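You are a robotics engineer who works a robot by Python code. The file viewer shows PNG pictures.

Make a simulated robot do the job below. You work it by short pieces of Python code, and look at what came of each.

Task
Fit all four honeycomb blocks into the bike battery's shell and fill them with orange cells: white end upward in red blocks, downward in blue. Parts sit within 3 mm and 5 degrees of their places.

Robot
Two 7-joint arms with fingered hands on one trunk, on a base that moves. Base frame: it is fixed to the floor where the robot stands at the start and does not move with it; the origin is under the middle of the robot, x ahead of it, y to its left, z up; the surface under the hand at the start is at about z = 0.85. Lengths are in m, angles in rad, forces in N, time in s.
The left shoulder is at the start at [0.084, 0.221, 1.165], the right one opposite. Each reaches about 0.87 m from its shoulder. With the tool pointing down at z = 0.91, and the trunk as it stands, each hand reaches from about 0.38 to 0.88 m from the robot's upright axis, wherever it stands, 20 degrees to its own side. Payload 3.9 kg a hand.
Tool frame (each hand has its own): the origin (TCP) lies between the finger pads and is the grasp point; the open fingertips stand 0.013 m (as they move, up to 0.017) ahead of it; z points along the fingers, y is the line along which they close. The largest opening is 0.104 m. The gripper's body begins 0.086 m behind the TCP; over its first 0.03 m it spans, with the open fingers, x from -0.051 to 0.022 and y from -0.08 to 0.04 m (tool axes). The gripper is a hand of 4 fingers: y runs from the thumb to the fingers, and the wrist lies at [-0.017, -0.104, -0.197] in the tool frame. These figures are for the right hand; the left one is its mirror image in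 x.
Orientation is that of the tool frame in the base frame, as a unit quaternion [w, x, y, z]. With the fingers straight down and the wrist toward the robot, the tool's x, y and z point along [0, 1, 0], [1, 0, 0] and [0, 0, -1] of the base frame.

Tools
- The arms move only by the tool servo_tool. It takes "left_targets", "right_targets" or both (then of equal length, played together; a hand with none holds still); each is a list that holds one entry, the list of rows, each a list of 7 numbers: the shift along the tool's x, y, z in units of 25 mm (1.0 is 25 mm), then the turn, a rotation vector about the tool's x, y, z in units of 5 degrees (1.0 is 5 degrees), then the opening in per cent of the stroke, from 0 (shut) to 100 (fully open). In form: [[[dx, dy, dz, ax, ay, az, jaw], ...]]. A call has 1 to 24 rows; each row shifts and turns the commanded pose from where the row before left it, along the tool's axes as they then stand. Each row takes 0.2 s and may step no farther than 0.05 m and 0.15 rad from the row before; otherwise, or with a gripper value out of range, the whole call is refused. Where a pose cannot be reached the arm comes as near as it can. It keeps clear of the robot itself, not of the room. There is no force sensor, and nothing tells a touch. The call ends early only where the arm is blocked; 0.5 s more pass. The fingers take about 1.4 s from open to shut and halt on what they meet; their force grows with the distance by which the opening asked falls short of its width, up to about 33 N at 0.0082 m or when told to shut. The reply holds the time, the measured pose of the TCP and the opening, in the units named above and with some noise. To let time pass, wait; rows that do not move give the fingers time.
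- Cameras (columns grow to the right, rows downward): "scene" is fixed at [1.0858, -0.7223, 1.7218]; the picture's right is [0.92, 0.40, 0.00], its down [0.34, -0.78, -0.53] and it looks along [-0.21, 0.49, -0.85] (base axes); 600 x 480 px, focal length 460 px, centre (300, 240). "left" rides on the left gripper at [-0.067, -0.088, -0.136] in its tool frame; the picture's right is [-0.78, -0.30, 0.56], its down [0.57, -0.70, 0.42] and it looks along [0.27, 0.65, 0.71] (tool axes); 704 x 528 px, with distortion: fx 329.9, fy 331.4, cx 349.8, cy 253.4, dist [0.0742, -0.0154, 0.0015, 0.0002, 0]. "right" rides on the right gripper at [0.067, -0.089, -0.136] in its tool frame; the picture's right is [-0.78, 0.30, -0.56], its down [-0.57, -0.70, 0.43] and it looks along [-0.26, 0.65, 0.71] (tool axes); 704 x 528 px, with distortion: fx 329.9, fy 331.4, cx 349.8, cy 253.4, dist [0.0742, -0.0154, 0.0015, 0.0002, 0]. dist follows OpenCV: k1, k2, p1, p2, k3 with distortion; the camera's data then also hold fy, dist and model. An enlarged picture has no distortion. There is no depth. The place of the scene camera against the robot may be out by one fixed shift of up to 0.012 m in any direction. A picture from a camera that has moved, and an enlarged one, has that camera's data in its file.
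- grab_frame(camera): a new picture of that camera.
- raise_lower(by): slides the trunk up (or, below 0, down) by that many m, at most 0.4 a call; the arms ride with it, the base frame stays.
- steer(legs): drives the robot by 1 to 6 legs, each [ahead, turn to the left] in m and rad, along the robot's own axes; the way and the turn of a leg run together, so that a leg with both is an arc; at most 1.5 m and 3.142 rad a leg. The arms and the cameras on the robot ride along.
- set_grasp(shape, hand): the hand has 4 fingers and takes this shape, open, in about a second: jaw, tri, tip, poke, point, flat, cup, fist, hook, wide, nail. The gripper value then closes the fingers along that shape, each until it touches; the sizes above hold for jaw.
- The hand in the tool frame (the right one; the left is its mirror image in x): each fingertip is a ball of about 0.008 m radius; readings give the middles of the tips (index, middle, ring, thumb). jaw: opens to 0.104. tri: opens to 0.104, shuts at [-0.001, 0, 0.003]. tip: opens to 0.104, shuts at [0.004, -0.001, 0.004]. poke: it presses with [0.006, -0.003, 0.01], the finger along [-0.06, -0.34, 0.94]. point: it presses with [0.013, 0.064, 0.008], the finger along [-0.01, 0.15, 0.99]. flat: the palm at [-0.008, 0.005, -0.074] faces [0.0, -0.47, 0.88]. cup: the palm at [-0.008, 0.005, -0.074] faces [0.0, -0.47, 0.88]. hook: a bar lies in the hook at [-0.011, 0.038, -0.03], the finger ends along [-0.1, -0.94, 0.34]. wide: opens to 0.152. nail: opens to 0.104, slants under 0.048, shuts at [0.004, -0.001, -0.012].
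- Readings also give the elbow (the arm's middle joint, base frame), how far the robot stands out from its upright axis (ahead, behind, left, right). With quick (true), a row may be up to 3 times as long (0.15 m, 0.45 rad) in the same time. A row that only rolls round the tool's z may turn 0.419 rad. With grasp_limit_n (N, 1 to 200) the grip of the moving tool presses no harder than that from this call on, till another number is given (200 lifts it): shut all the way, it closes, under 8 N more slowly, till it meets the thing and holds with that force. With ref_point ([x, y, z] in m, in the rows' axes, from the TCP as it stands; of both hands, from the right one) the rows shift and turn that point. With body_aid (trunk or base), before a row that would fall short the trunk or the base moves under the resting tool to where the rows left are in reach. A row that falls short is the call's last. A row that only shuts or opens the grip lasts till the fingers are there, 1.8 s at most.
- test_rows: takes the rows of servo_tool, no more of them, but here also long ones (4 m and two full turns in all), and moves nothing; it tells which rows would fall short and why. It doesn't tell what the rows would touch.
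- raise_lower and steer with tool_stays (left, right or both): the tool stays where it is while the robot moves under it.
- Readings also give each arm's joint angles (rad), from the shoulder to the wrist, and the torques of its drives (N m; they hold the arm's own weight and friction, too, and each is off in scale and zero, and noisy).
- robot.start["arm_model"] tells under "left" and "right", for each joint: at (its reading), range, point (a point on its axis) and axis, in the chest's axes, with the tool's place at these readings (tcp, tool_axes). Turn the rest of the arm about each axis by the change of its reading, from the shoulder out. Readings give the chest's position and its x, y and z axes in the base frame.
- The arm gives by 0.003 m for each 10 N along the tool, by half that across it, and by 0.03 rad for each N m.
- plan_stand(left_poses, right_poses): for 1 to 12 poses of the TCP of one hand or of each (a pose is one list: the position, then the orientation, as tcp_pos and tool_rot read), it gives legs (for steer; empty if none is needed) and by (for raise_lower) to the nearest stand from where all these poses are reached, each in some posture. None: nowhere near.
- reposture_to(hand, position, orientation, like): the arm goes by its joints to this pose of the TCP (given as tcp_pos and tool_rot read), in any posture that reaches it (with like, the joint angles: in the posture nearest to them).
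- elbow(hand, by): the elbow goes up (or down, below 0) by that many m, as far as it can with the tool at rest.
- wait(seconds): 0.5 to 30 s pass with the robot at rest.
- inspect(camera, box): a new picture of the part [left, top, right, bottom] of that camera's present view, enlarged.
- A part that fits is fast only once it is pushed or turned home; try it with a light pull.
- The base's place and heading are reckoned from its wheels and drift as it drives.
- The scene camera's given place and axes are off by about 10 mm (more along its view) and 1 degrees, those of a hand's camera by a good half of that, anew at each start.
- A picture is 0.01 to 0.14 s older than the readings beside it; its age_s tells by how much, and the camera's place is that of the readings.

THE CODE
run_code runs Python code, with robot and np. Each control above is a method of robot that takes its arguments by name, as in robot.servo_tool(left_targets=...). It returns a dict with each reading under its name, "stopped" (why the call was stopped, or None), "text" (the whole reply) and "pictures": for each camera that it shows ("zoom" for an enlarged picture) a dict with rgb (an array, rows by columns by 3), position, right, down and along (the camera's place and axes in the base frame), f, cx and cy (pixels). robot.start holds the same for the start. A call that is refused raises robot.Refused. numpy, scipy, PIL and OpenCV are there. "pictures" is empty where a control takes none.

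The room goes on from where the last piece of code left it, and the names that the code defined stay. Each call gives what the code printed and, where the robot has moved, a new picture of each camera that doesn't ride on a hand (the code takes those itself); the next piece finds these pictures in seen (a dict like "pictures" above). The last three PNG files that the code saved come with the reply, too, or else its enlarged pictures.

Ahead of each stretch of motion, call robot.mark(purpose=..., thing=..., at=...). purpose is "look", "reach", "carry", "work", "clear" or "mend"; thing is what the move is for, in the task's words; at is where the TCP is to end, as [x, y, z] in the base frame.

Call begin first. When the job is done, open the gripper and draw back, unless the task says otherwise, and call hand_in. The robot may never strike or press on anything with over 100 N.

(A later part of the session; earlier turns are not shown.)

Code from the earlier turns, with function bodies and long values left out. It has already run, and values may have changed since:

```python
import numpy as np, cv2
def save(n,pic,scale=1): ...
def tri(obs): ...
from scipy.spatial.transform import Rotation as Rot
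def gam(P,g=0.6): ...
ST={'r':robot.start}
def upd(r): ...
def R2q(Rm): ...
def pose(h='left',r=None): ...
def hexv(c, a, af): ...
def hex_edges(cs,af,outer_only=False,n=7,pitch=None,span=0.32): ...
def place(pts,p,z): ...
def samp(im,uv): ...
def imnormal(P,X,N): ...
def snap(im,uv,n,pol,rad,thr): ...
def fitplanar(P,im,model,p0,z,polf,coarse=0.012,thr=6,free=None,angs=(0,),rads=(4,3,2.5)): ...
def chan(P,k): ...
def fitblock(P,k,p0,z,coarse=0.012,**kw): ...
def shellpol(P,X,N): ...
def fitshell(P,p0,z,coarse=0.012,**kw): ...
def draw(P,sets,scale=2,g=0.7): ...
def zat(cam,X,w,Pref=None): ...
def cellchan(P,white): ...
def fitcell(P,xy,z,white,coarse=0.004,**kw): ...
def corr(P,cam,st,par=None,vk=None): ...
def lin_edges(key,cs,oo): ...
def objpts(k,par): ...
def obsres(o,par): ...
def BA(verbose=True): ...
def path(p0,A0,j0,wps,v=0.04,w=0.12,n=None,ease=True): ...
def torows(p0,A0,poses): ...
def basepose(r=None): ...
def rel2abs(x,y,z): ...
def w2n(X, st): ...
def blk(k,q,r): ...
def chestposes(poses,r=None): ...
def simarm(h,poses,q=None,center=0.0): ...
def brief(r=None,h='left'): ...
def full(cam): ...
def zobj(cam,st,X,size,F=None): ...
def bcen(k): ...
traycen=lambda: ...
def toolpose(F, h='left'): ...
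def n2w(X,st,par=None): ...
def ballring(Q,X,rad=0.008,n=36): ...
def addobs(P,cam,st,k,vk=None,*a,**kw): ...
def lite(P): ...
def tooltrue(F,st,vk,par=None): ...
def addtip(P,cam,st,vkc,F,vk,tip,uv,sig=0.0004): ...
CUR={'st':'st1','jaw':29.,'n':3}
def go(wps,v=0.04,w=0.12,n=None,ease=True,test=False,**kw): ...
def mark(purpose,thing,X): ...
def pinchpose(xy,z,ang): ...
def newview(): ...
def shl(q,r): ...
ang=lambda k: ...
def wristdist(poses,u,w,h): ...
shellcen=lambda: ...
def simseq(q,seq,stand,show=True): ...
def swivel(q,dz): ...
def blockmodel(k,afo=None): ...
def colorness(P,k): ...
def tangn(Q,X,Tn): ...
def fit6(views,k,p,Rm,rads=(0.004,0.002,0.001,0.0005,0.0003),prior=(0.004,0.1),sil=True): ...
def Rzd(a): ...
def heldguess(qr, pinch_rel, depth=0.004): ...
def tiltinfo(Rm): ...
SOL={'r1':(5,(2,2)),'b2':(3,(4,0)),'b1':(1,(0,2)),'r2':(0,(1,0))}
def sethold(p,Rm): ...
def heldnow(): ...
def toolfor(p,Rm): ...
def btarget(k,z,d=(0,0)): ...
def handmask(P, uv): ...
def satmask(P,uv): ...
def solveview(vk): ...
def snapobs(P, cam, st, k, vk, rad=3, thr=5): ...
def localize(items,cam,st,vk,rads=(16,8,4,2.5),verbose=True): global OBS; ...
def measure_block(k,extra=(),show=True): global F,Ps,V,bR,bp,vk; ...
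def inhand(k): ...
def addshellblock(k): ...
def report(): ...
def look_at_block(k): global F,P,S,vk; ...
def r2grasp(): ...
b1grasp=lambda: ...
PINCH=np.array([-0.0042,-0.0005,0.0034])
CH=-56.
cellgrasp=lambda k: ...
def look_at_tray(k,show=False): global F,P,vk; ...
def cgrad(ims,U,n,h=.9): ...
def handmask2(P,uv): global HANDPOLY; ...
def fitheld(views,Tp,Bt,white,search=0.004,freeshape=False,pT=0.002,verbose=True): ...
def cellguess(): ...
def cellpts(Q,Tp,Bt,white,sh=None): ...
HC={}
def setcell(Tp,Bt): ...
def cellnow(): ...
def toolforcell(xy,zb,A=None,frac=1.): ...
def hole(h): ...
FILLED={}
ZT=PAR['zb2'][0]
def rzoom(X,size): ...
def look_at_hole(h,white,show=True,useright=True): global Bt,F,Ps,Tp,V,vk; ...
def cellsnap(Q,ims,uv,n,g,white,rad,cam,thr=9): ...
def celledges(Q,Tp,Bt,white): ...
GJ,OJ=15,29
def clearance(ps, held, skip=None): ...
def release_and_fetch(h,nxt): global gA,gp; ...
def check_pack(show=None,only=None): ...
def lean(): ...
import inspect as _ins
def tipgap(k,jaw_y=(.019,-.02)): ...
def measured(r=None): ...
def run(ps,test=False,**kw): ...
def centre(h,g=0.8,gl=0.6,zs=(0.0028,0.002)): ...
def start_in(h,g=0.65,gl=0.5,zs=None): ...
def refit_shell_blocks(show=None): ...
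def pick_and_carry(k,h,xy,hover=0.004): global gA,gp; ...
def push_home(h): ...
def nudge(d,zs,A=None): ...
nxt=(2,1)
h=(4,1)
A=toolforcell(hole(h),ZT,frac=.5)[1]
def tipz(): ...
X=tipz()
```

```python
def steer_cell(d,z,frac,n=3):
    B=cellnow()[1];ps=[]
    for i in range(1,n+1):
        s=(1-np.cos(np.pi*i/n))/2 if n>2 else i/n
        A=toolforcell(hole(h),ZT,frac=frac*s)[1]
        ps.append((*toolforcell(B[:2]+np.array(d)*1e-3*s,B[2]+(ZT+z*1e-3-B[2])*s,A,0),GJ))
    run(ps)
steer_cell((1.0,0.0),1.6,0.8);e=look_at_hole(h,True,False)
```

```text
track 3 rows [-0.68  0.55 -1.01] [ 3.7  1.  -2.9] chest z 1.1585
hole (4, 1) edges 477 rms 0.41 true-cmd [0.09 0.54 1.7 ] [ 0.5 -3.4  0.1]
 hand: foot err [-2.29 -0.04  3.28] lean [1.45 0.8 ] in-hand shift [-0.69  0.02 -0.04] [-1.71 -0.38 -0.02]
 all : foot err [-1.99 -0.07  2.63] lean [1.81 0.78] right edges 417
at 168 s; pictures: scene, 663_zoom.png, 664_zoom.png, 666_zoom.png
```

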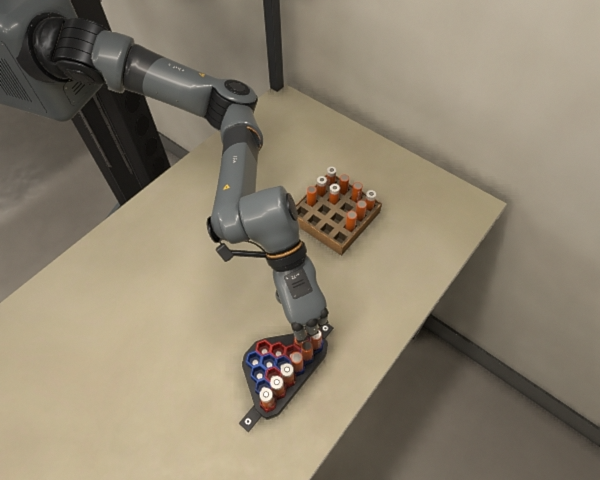

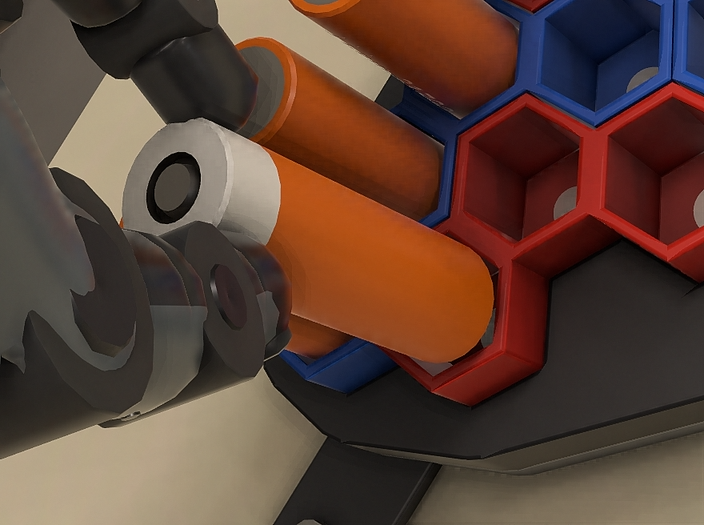

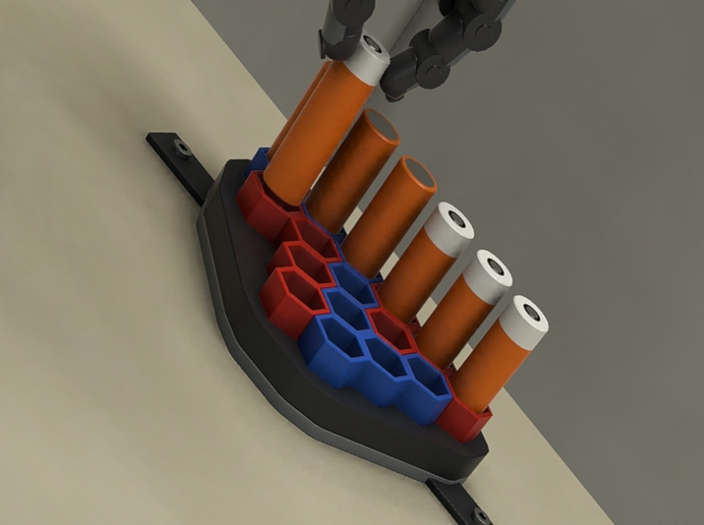

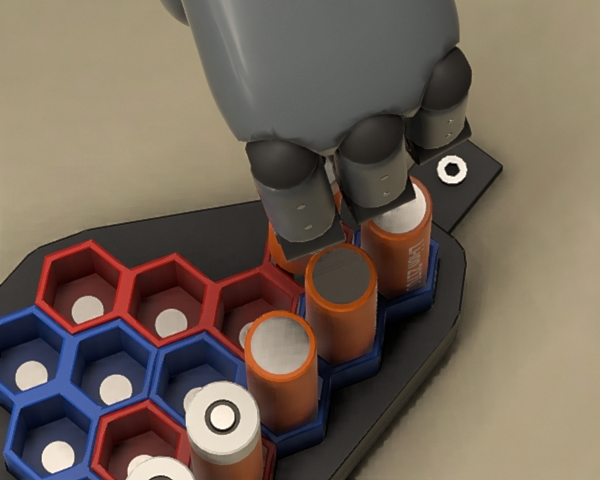

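```python
steer_cell((1.5,0.0),0.4,0.4);e=look_at_hole(h,True,False)
```

```text
track 3 rows [-1.11  0.24 -1.11] [ 1.3  1.9 -3. ] chest z 1.1585
hole (4, 1) edges 472 rms 0.41 true-cmd [-0.28 -0.13 -0.66] [-2.4  4.2 -0. ]
 hand: foot err [-1.34 -2.03  0.08] lean [1.23 2.23] in-hand shift [-0.4   0.32  0.29] [-0.28 -1.66  0.33]
 all : foot err [-1.23 -2.06 -0.2 ] lean [1.54 2.26] right edges 403
at 169 s; pictures: scene, 671_zoom.png, 672_zoom.png, 674_zoom.png
```

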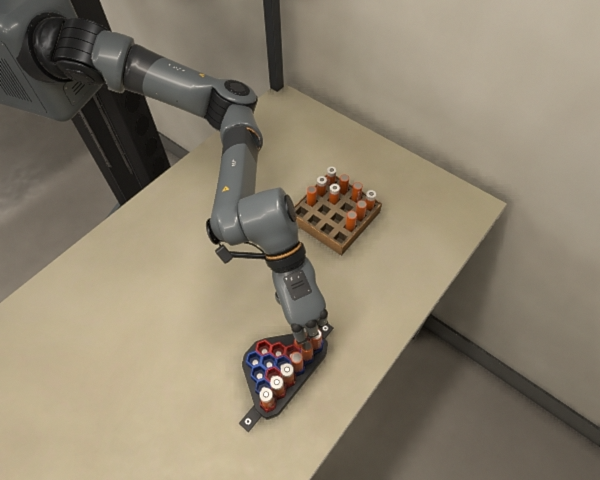

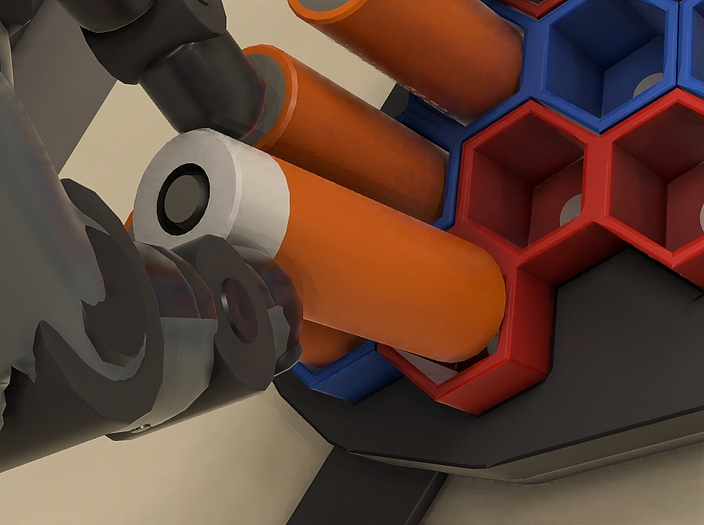

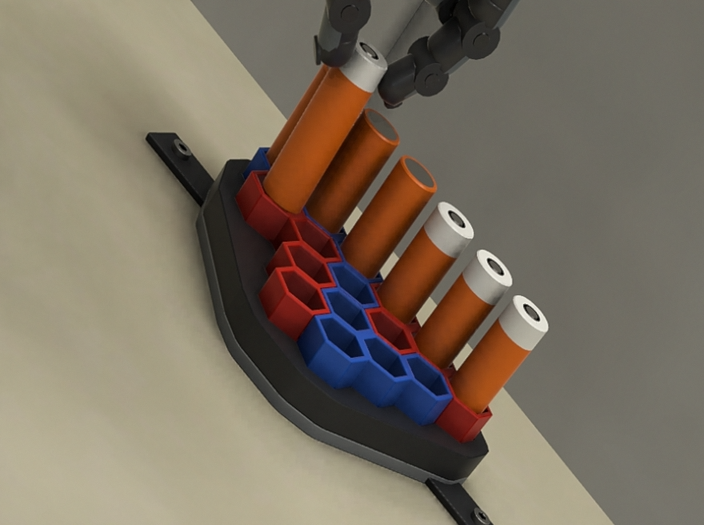

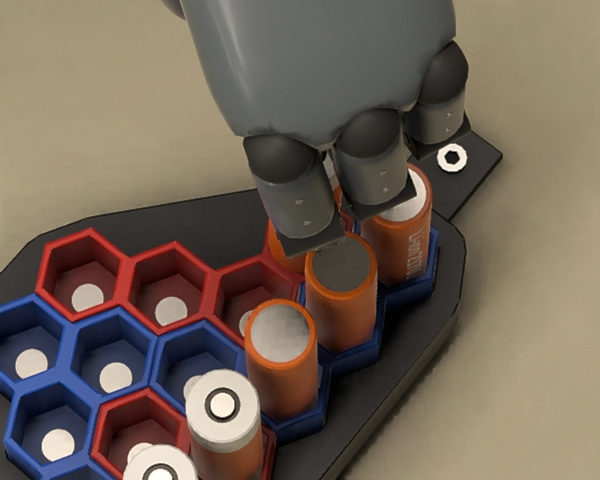

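```python
r=upd(robot.wait(seconds=0.5));print(r['left_fingertips'],r['left_grip_width']);e=look_at_hole(h,True,False)
for k in [(4,1),(5,0),(4,0),(3,1)]:print(k,np.round((hole(k)-hole(h))*1e3,1))
print(np.round(CUR['A'],3),HC)
```

```text
[[-0.0084, 0.0137, 0.0044], [0.0115, -0.0027, -0.0544], [0.0306, -0.006, -0.0628], [0.0001, -0.0167, 0.0024]] 0.0157
hole (4, 1) edges 485 rms 0.38 true-cmd [-0.1  -0.04  0.13] [0.6 0.4 0.2]
 hand: foot err [-1.61 -1.29  0.13] lean [1.75 1.62] in-hand shift [-0.03  0.03  0.22] [-0.25  0.77  0.2 ]
 all : foot err [-1.45 -1.31 -0.22] lean [2.01 1.62] right edges 398
(4, 1) [0. 0.]
(5, 0) [26.1  6.7]
(4, 0) [ 18.9 -19.2]
(3, 1) [ -7.2 -26. ]
[[ 0.666  0.74   0.098]
 [ 0.741 -0.671  0.033]
 [ 0.09   0.05  -0.995]] {'T': array([0.0002, 0.0004, 0.0004]), 'B': array([-0.0092, -0.0036,  0.0696])}
at 169 s; pictures: scene, 679_zoom.png, 680_zoom.png, 682_zoom.png
```

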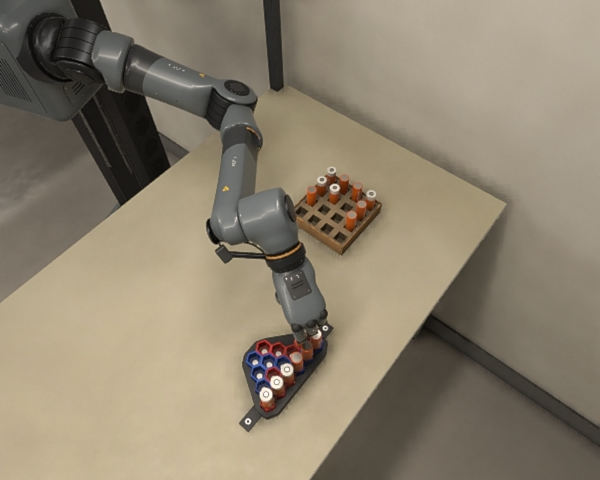

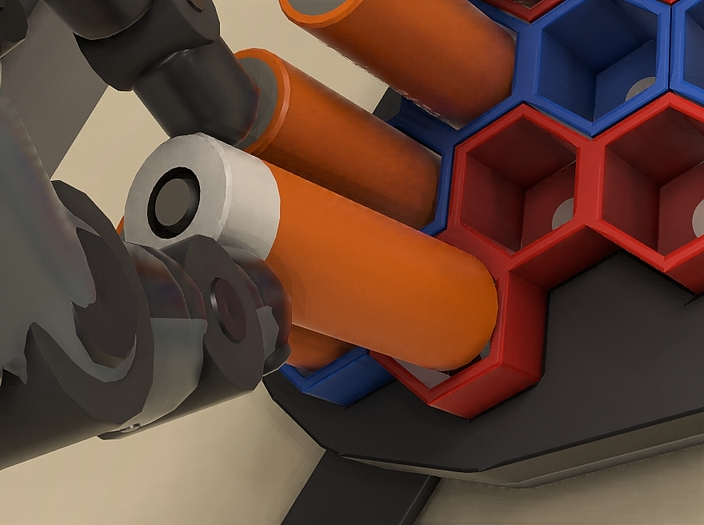

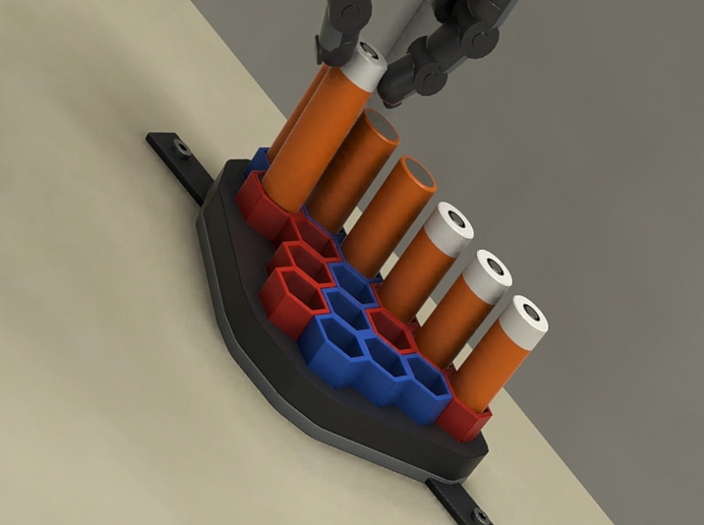

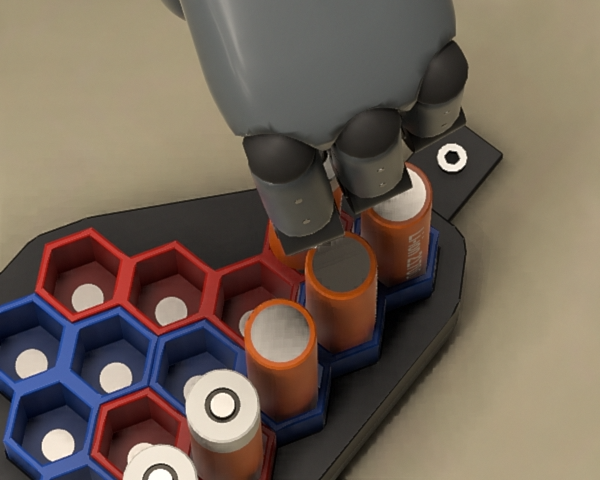

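```python
B=cellnow()[1];xy_=B[:2]+np.array([1.4,1.5])*1e-3;A1=toolforcell(hole(h),ZT,frac=.3)[1];A2=toolforcell(hole(h),ZT,frac=.5)[1]
run([(*toolforcell((B[:2]+xy_)/2,ZT+0.0002,A1,0),GJ)]+[(*toolforcell(xy_,ZT+z*1e-3,A2,0),GJ) for z in (0.1,-0.6,-1.3,-2.0)]);e=look_at_hole(h,True,False)
```

```text
track 5 rows [-0.99 -0.56 -1.28] [ 4.   0.5 -1.7] chest z 1.1585
hole (4, 1) edges 478 rms 0.42 true-cmd [ 0.37 -0.56  0.6 ] [ 3.  -2.6  0.6]
 hand: foot err [-1.21  0.91  1.28] lean [-0.36  0.22] in-hand shift [-3.2   0.56  2.69] [-1.71  1.08  2.68]
 all : foot err [-0.87  0.38 -1.43] lean [ 0.08 -1.15] right edges 399
at 171 s; pictures: scene, 687_zoom.png, 688_zoom.png, 690_zoom.png
```

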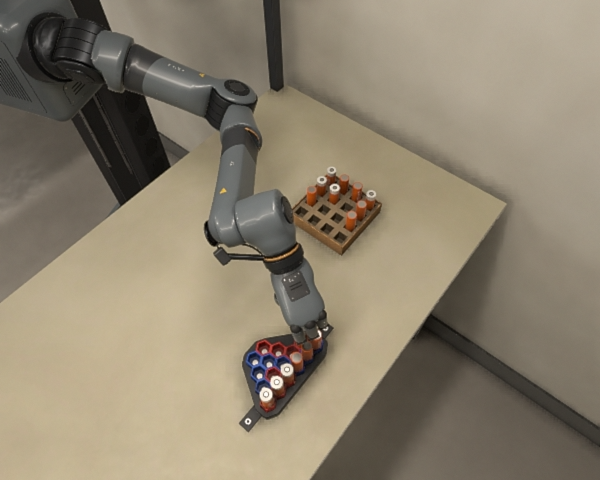

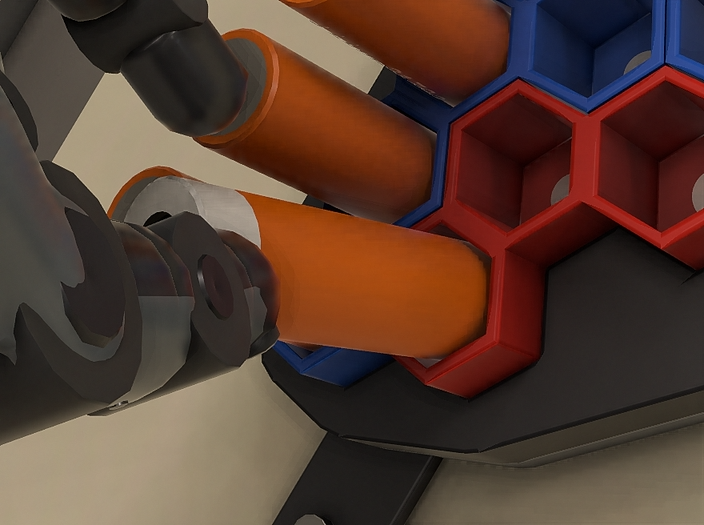

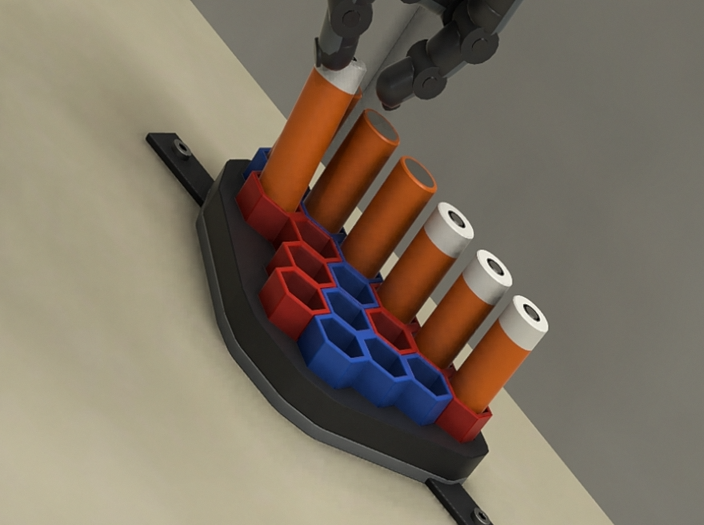

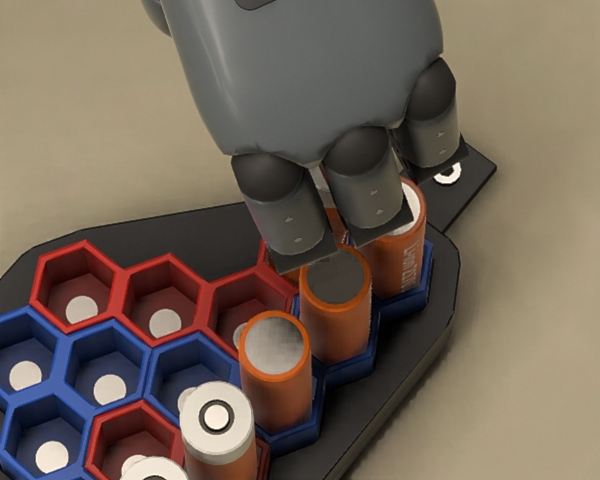

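```python
print(brief())
F,vk=newview();Hc=zobj('left','st3',[*hole(h),0.915],0.13,F);Pr=rzoom([*hole(h),0.92],0.11);S2=zobj('scene',None,[*hole(h),0.92],.1)
save('a',gam(Hc),1.5);save('b',gam(Pr),1.5);save('c',gam(S2),1.5)
```

```text
t 170.6 left [ 0.982  -0.4266  0.9516] psi -41.16 zaxis [ 0.1169  0.0467 -0.992 ] w 0.0147 tips [-0.0084, 0.0137, 0.0044] [0.0001, -0.0167, 0.0024] 
  q [-0.435, 1.15, 0.658, 1.562, 0.831, -1.157, 0.405] elbow uw [0.6699 0.0858 1.0666] tau [5.45, 12.48, 7.4, 2.13, -1.72, 0.46, 0.04] chest [0.1783, -0.1196, 1.1585]
None
at 171 s; pictures: a.png, b.png, c.png
```

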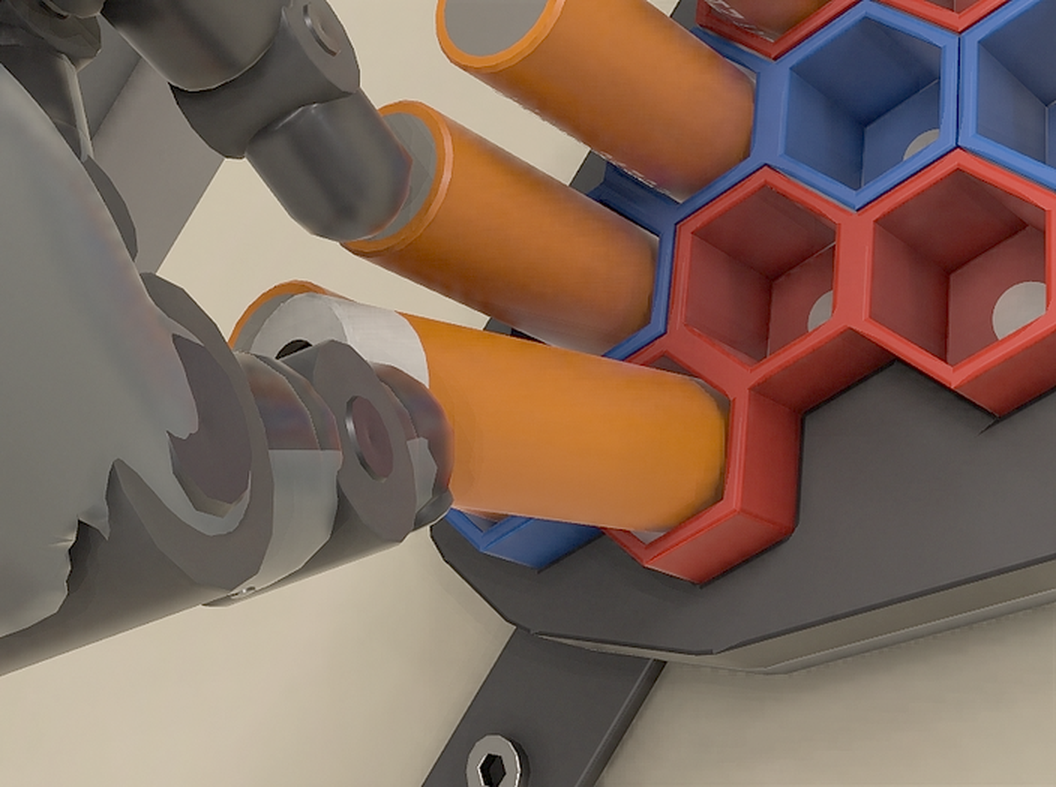

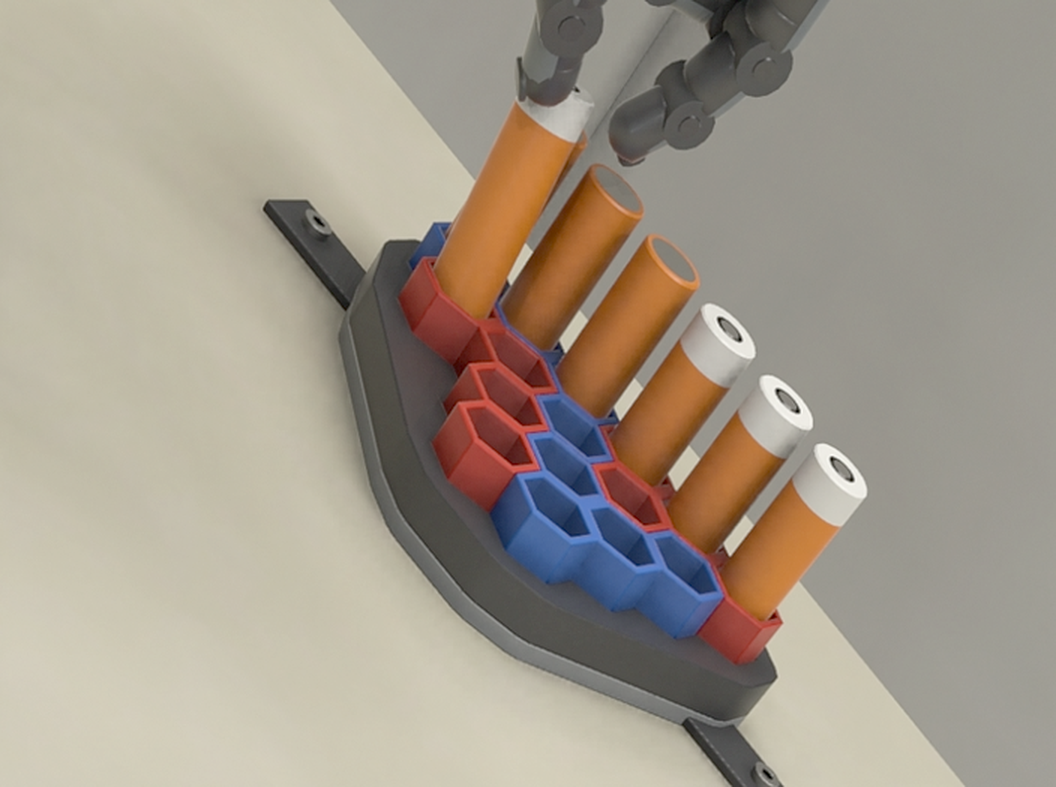

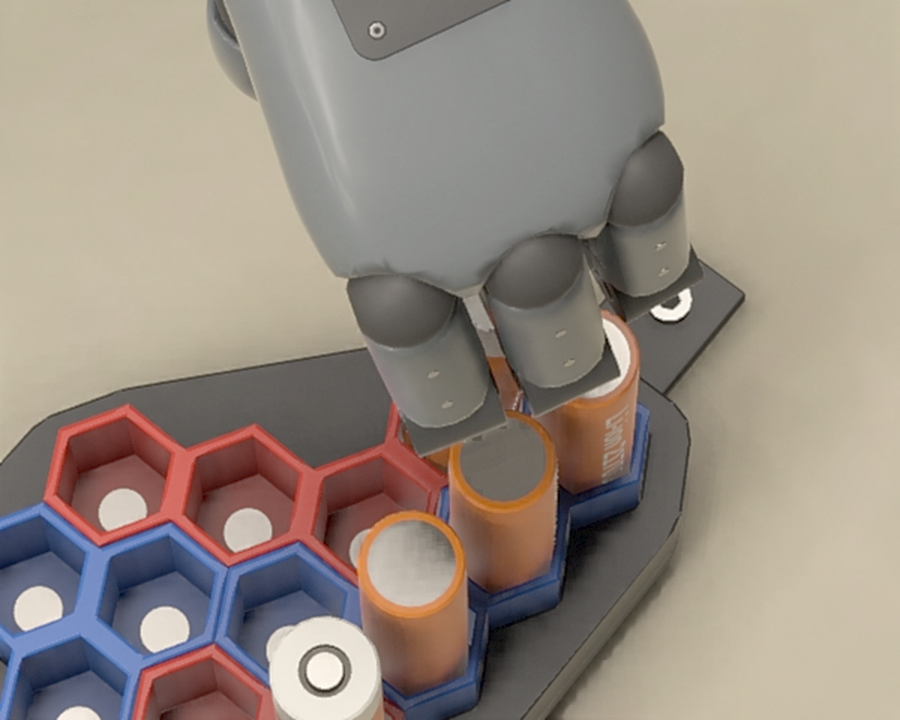

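```python
Ps=zobj('left','st3',[*shl(2,1),ZT],0.17,F)
localize([(Ps,k+'S') for k in SOL]+[(Hc,k+'S') for k in SOL],'left','st3',vk,rads=(14,7,4,2.5),verbose=False)
CUR['p'],CUR['A']=tooltrue(F,'st3',vk)
Qh=corr(Hc,'left','st3',None,vk);Qr=corr(Pr,'right','st3',None,'vRref');Qs=corr(S2,'scene',None)
X,rs=tri([(Qh,292/1.5,385/1.5),(Qr,565/1.5,93/1.5)]);print(np.round((X-np.r_[hole(h),ZT])*1e3,1),rs)
```

```text
[10.8  8.3 56.9] [0.0005, 0.0005]
at 171 s; pictures: 697_zoom.png
```

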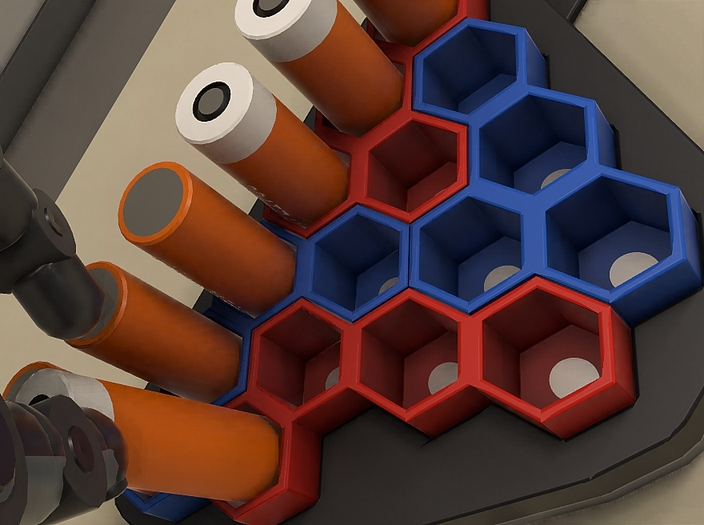

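```python
H3=np.r_[hole(h),ZT];best=None
for dz in (0.057,0.060,0.063,0.066):
  for dx,dy in ((10.8,8.3),(7,8),(5,9),(8,10)):
    T0=H3+[dx*1e-3,dy*1e-3,dz];u=(T0-H3)/np.linalg.norm(T0-H3);B0=T0-u*.07
    T1,B1,dr=fitheld([(Qh,'left'),(Qr,'right')],T0,B0,True,search=0,pT=.01,verbose=False)
    n=sum(len(d[1]) for d in dr)
    print(dz,dx,dy,'->',np.round((T1-H3)*1e3,1),np.round((B1-H3)*1e3,1),n)
    if best is None or n>best[0]:best=(n,T1,B1,dr)
n,T1,B1,dr=best
for nm,Q,d in zip('ab',(Qh,Qr),dr): save(nm,draw(Q,[(d[0],(255,0,255)),(d[1],(0,255,0))],1.6))
```

```text
0.057 10.8 8.3 -> [ 6.7  8.8 60.7] [-0.8 -0.6 -8.2] 109
0.057 7 8 -> [ 6.6  8.4 57.5] [ -1.6  -1.1 -11.4] 73
0.057 5 9 -> [ 5.4  8.3 57.5] [ -0.9  -1.  -11.6] 74
0.057 8 10 -> [ 7.9  8.6 58.5] [ -2.   -0.9 -10.2] 83
0.06 10.8 8.3 -> [ 6.7  8.8 60.7] [-0.8 -0.6 -8.2] 109
0.06 7 8 -> [ 6.7  8.8 60.7] [-0.8 -0.6 -8.2] 110
0.06 5 9 -> [ 6.7  8.8 60.7] [-0.8 -0.6 -8.2] 110
0.06 8 10 -> [ 6.7  8.8 60.7] [-0.8 -0.6 -8.2] 110
0.063 10.8 8.3 -> [10.1  9.3 62.2] [-2.1 -0.4 -6.1] 81
0.063 7 8 -> [ 6.7  8.8 60.7] [-0.8 -0.6 -8.2] 109
0.063 5 9 -> [ 6.7  8.8 60.7] [-0.8 -0.6 -8.2] 109
0.063 8 10 -> [10.1  9.3 62.2] [-2.1 -0.4 -6.1] 81
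0.066 10.8 8.3 -> [ 9.   9.3 63. ] [-1.7 -0.3 -5.5] 82
0.066 7 8 -> [10.1  9.3 62.2] [-2.1 -0.4 -6.1] 81
0.066 5 9 -> [ 9.8  9.3 62.4] [-2.  -0.4 -5.9] 82
0.066 8 10 -> [ 8.9  9.3 63.1] [-1.8 -0.3 -5.4] 83
at 171 s; pictures: a.png, b.png
```

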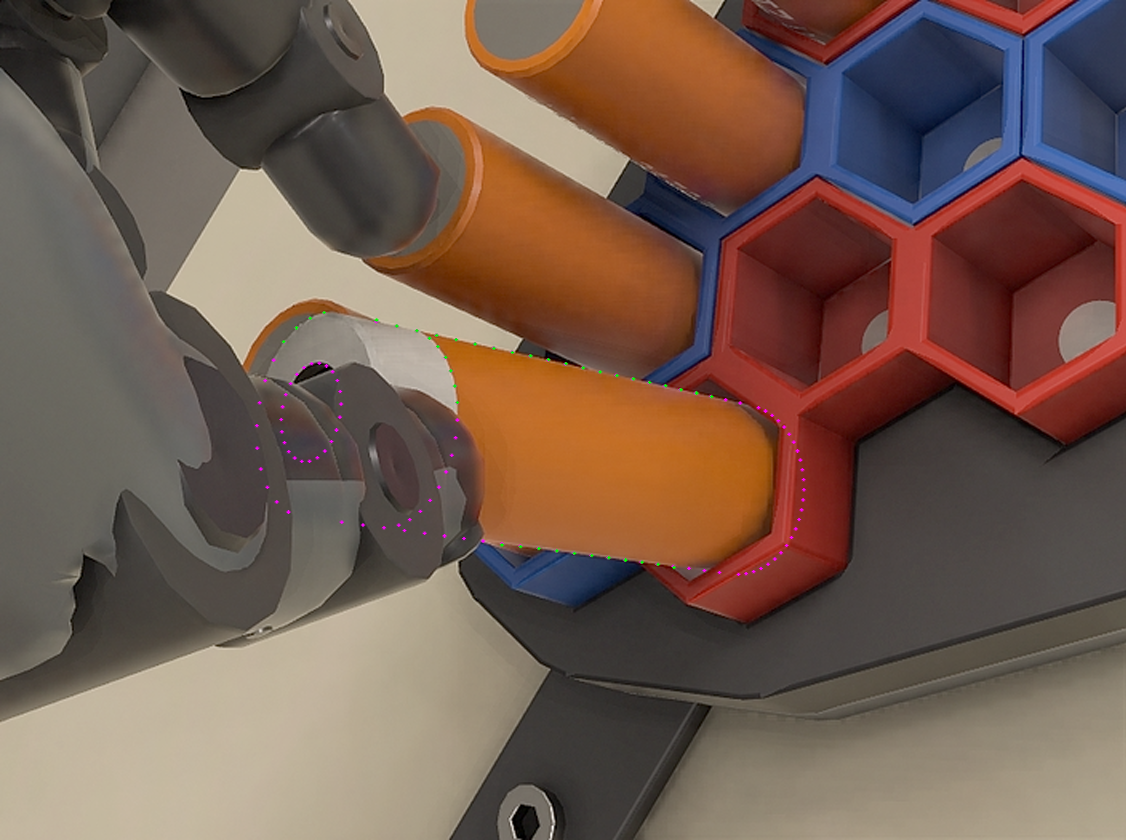

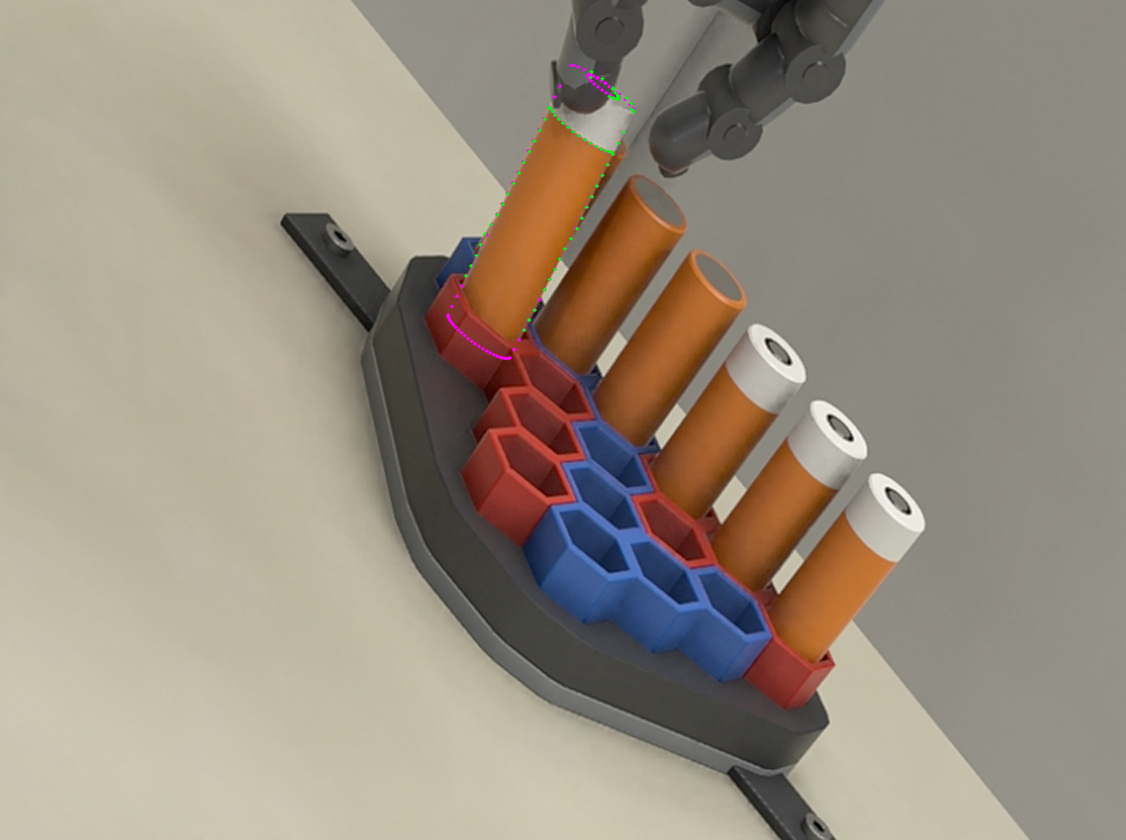

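```python
u=(T1-B1)/.07;Pc=T1-u*0.004
gp,gA=pinchpose(Pc[:2],Pc[2],CH);print(np.round((gp-CUR['p'])*1e3,1),np.round((tipz()-H3)*1e3,1))
mark('mend','orange cell',gp)
p0,A0=CUR['p'].copy(),CUR['A'].copy();rv=Rot.from_matrix(gA@A0.T).as_rotvec()
Ai=lambda s:Rot.from_rotvec(rv*s).as_matrix()@A0
run([(p0+[0,0,.0005],A0,OJ+2),(p0+[0,0,.001],Ai(.1),OJ+2),(p0+(gp-p0)*[.45,.45,.1],Ai(.45),OJ+2),(p0+(gp-p0)*[.9,.9,.55],Ai(.85),OJ+2),(gp+[0,0,.0005],gA,OJ+2)])
def look_wedged():
    global F,vk,Qh,Qr,T1,B1
    F,vk=newview();Hc=zobj('left','st3',[*hole(h),0.92],0.13,F);Pr=rzoom([*hole(h),0.92],0.14);Ps=zobj('left','st3',[*shl(2,1),ZT],0.17,F)
    localize([(Ps,k+'S') for k in SOL]+[(Hc,k+'S') for k in SOL],'left','st3',vk,rads=(14,7,4,2.5),verbose=False)
    tp,tA=tooltrue(F,'st3',vk);print('true-cmd',np.round((tp-CUR['p'])*1e3,2));CUR['p'],CUR['A']=tp,tA
    Qh=corr(Hc,'left','st3',None,vk);Qr=corr(Pr,'right','st3',None,'vRref')
    T1,B1,dr=fitheld([(Qh,'left'),(Qr,'right')],T1,B1,True,search=0,pT=.01)
    print('top',np.round((T1-H3)*1e3,1),'foot',np.round((B1-H3)*1e3,1),'top in tool - pinch',np.round((tA.T@(T1-tp)-PINCH)*1e3,1))
    for nm,Q,d in zip('ab',(Qh,Qr),dr): save(nm,draw(Q,[(d[0],(255,0,255)),(d[1],(0,255,0))],1.4))
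look_wedged();print(np.round((tipz()-H3)*1e3,1))
```

```text
[ 8.4 10.4 -8.7] [[  6.2 -14.4  64.3]
 [  0.3   9.  115. ]
 [ 10.2  24.7 125.2]
 [-10.9  12.1  65.7]]
  track 5 rows [-0.73  0.6  -0.54] [ 7.  -2.6 -2. ] chest z 1.1585
true-cmd [ 0.73 -0.07 -1.18]
 cellfit n [[3, 6, 0, 0, 2], [0, 16, 0, 7, 0]] med 0.61 sd [0.35 0.08 0.26 1.01 0.14] 
top [ 7.9  8.6 60.3] foot [-1.3 -1.5 -8.3] top in tool - pinch [ 0.9  0.4 -4.2]
[[ 20.8 -10.9  55.3]
 [ 15.5  20.9 105. ]
 [ 26.1  37.7 113. ]
 [ -8.2  28.4  56.6]]
at 173 s; pictures: scene, a.png, b.png
```

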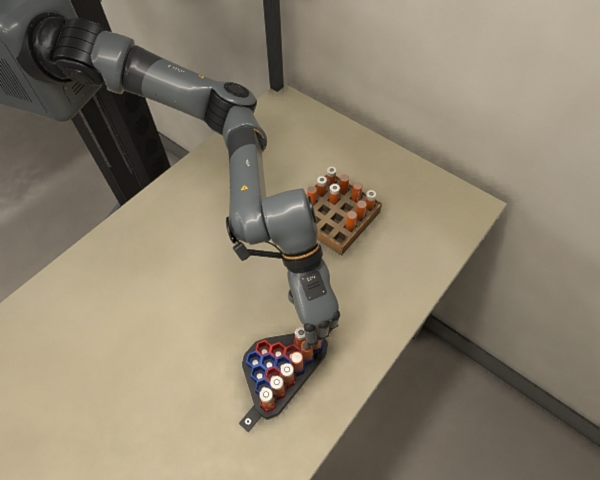

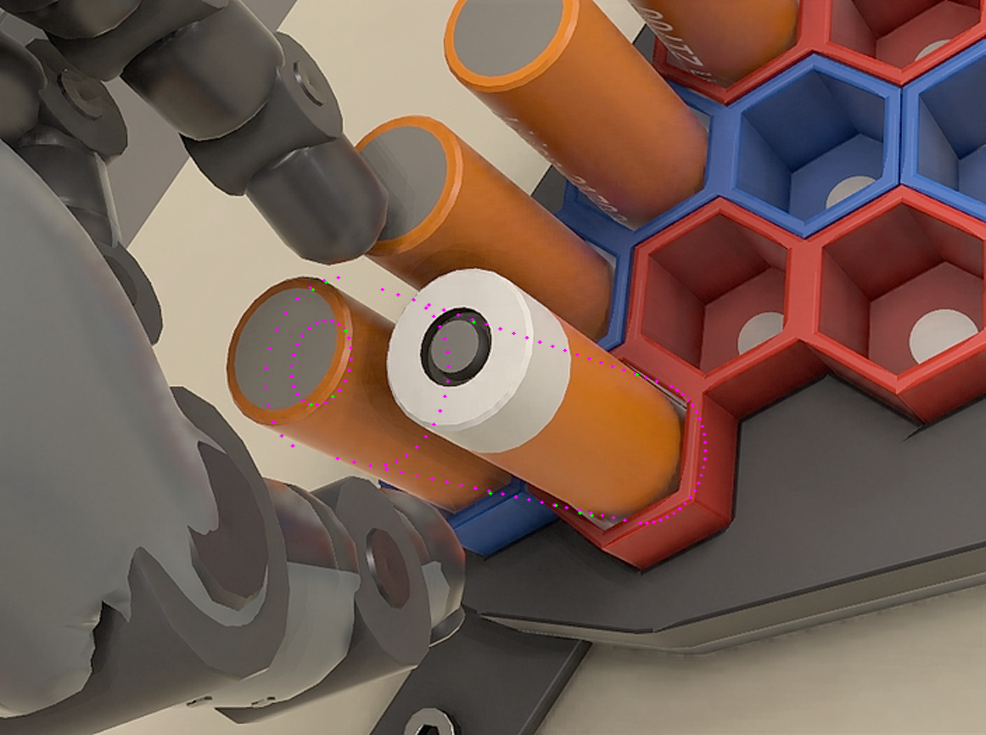

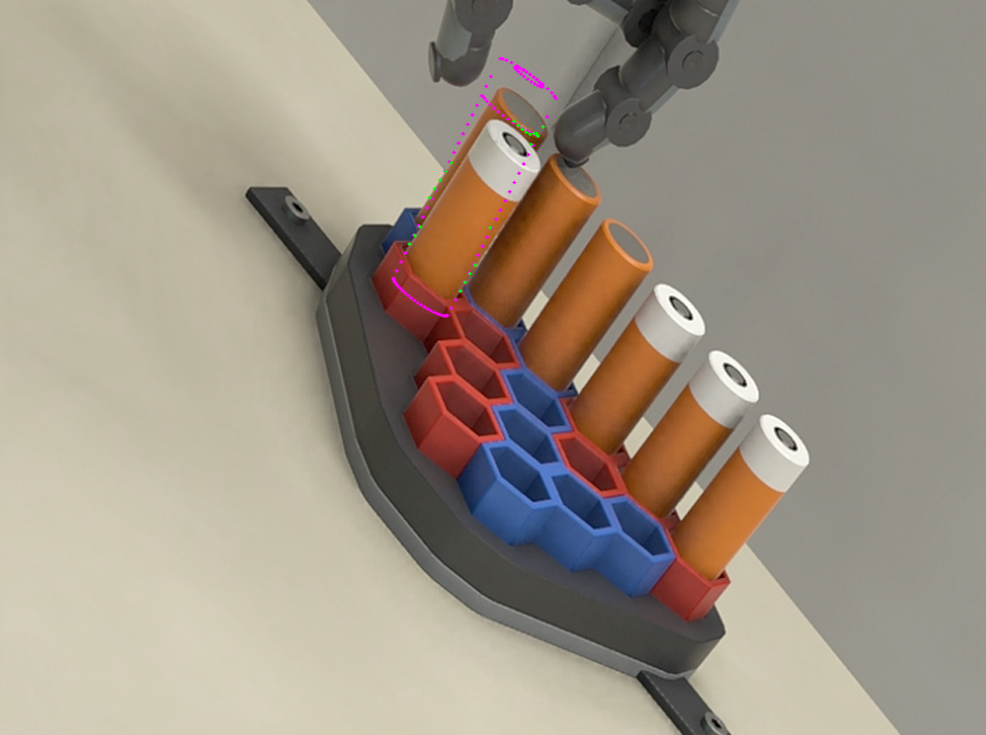

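```python
def release_and_fetch(h,nxt,opened=False,lift=(.008,.024)):
    global gp,gA
    p,A=CUR['p'].copy(),CUR['A'].copy()
    mark('clear','orange cell',p+[0,0,.025])
    if not opened: run([(p,A,OJ)])
    FILLED[h]=True
    ps=[(p+[0,0,z],A,OJ) for z in lift]
    if nxt is None: return ps
    gp,gA=cellgrasp(nxt);d=gp-p;d[2]=0;d/=np.linalg.norm(d);zt=max(p[2]+lift[-1]+.012,0.968)
    ps+=path(*ps[-1],[(np.r_[(p+d*.05)[:2],zt],gA,OJ),(np.r_[(gp-d*.035)[:2],0.960],gA,OJ),(gp+[0,0,.021],gA,OJ)],v=0.045)
    c=clearance(ps[len(lift):],False,h);assert c>.001,c
    mark('reach','orange cell',gp);run(ps)
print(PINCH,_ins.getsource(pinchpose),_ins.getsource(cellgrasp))
nxt=(1,1);release_and_fetch(h,nxt,opened=True,lift=(.008,))
refit_shell_blocks();check_pack('bc');xy,fr,d=look_at_tray(nxt,True)
```

```text
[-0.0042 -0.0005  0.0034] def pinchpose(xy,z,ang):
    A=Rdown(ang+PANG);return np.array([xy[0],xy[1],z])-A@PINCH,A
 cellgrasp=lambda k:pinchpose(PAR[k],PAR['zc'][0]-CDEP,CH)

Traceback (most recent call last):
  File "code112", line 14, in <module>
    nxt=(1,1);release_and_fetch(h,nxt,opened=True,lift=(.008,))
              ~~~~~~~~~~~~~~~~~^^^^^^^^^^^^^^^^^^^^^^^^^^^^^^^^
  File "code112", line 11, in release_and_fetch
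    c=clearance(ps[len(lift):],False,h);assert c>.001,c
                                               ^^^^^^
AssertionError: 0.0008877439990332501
at 173 s; pictures: none, as the robot has not moved
```

```python
def release_and_fetch(h,nxt,opened=False,lift=(.008,.024)):
    global gp,gA
    p,A=CUR['p'].copy(),CUR['A'].copy()
    mark('clear','orange cell',p+[0,0,.025])
    if not opened: run([(p,A,OJ)])
    FILLED[h]=True
    ps=[(p+[0,0,z],A,OJ) for z in lift]
    if nxt is None: return ps
    gp,gA=cellgrasp(nxt);d=gp-p;d[2]=0;d/=np.linalg.norm(d);zt=max(p[2]+lift[-1]+.010,0.968)
    ps+=path(*ps[-1],[(np.r_[(p+d*.05)[:2],zt],gA,OJ),(np.r_[(gp-d*.035)[:2],0.960],gA,OJ),(gp+[0,0,.021],gA,OJ)],v=0.045)
    CUR['p']=ps[0][0];c=clearance(ps[1:],False,h);CUR['p']=p;assert c>.001,c
    mark('reach','orange cell',gp);run(ps)
release_and_fetch(h,nxt,opened=True,lift=(.006,.016))
refit_shell_blocks();check_pack('bc');xy,fr,d=look_at_tray(nxt,True)
```

```text
track 11 rows [-0.59  0.07  0.98] [ 4.7  0.8 -5.9] chest z 1.1604
 r1 moved [-0.16 -0.39 -0.31] 0.70; b2 moved [ 0.12 -0.03  0.41] 0.54; b1 moved [ 0.   -0.01  0.02] 0.85; r2 moved [ 0.14 -0.11  0.89] 0.51;
 cell (5, 0) white down top - seat [-0.  0.  0.] fits 1.0 1.0
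 cell (4, 0) white down top - seat [0.5 0.  0. ] fits 1.0 1.0
 cell (3, 0) white down top - seat [-0.3  0.   0. ] fits 1.0 1.0
 cell (2, 0) white up top - seat [-0.1  0.3  0. ] fits 1.0 1.0
 cell (1, 0) white up top - seat [ 0.1 -0.3  0. ] fits 1.0 1.0
 cell (0, 0) white up top - seat [-0.3  0.3 -0. ] fits 1.0 1.0
 cell (4, 1) white up top - seat [ 0.2  0.3 -0. ] fits 1.0 1.0
vL68 [ 2.06 -0.58  0.21  0.2  -0.37 -0.2 ] +- [0.23 0.25 0.23 1.38 1.45 1.04] [((0, 1), 24, 0.26), ((0, 2), 24, 0.36), ((0, 0), 12, 0.23), ((1, 1), 14, 0.14)]
tray: true-cmd [-0.03 -0.14 -2.46] [-3.3 -6.4 -0.5] cell off [0.   0.02] 1.0 n 4
at 175 s; pictures: scene, b.png, c.png, a.png
```

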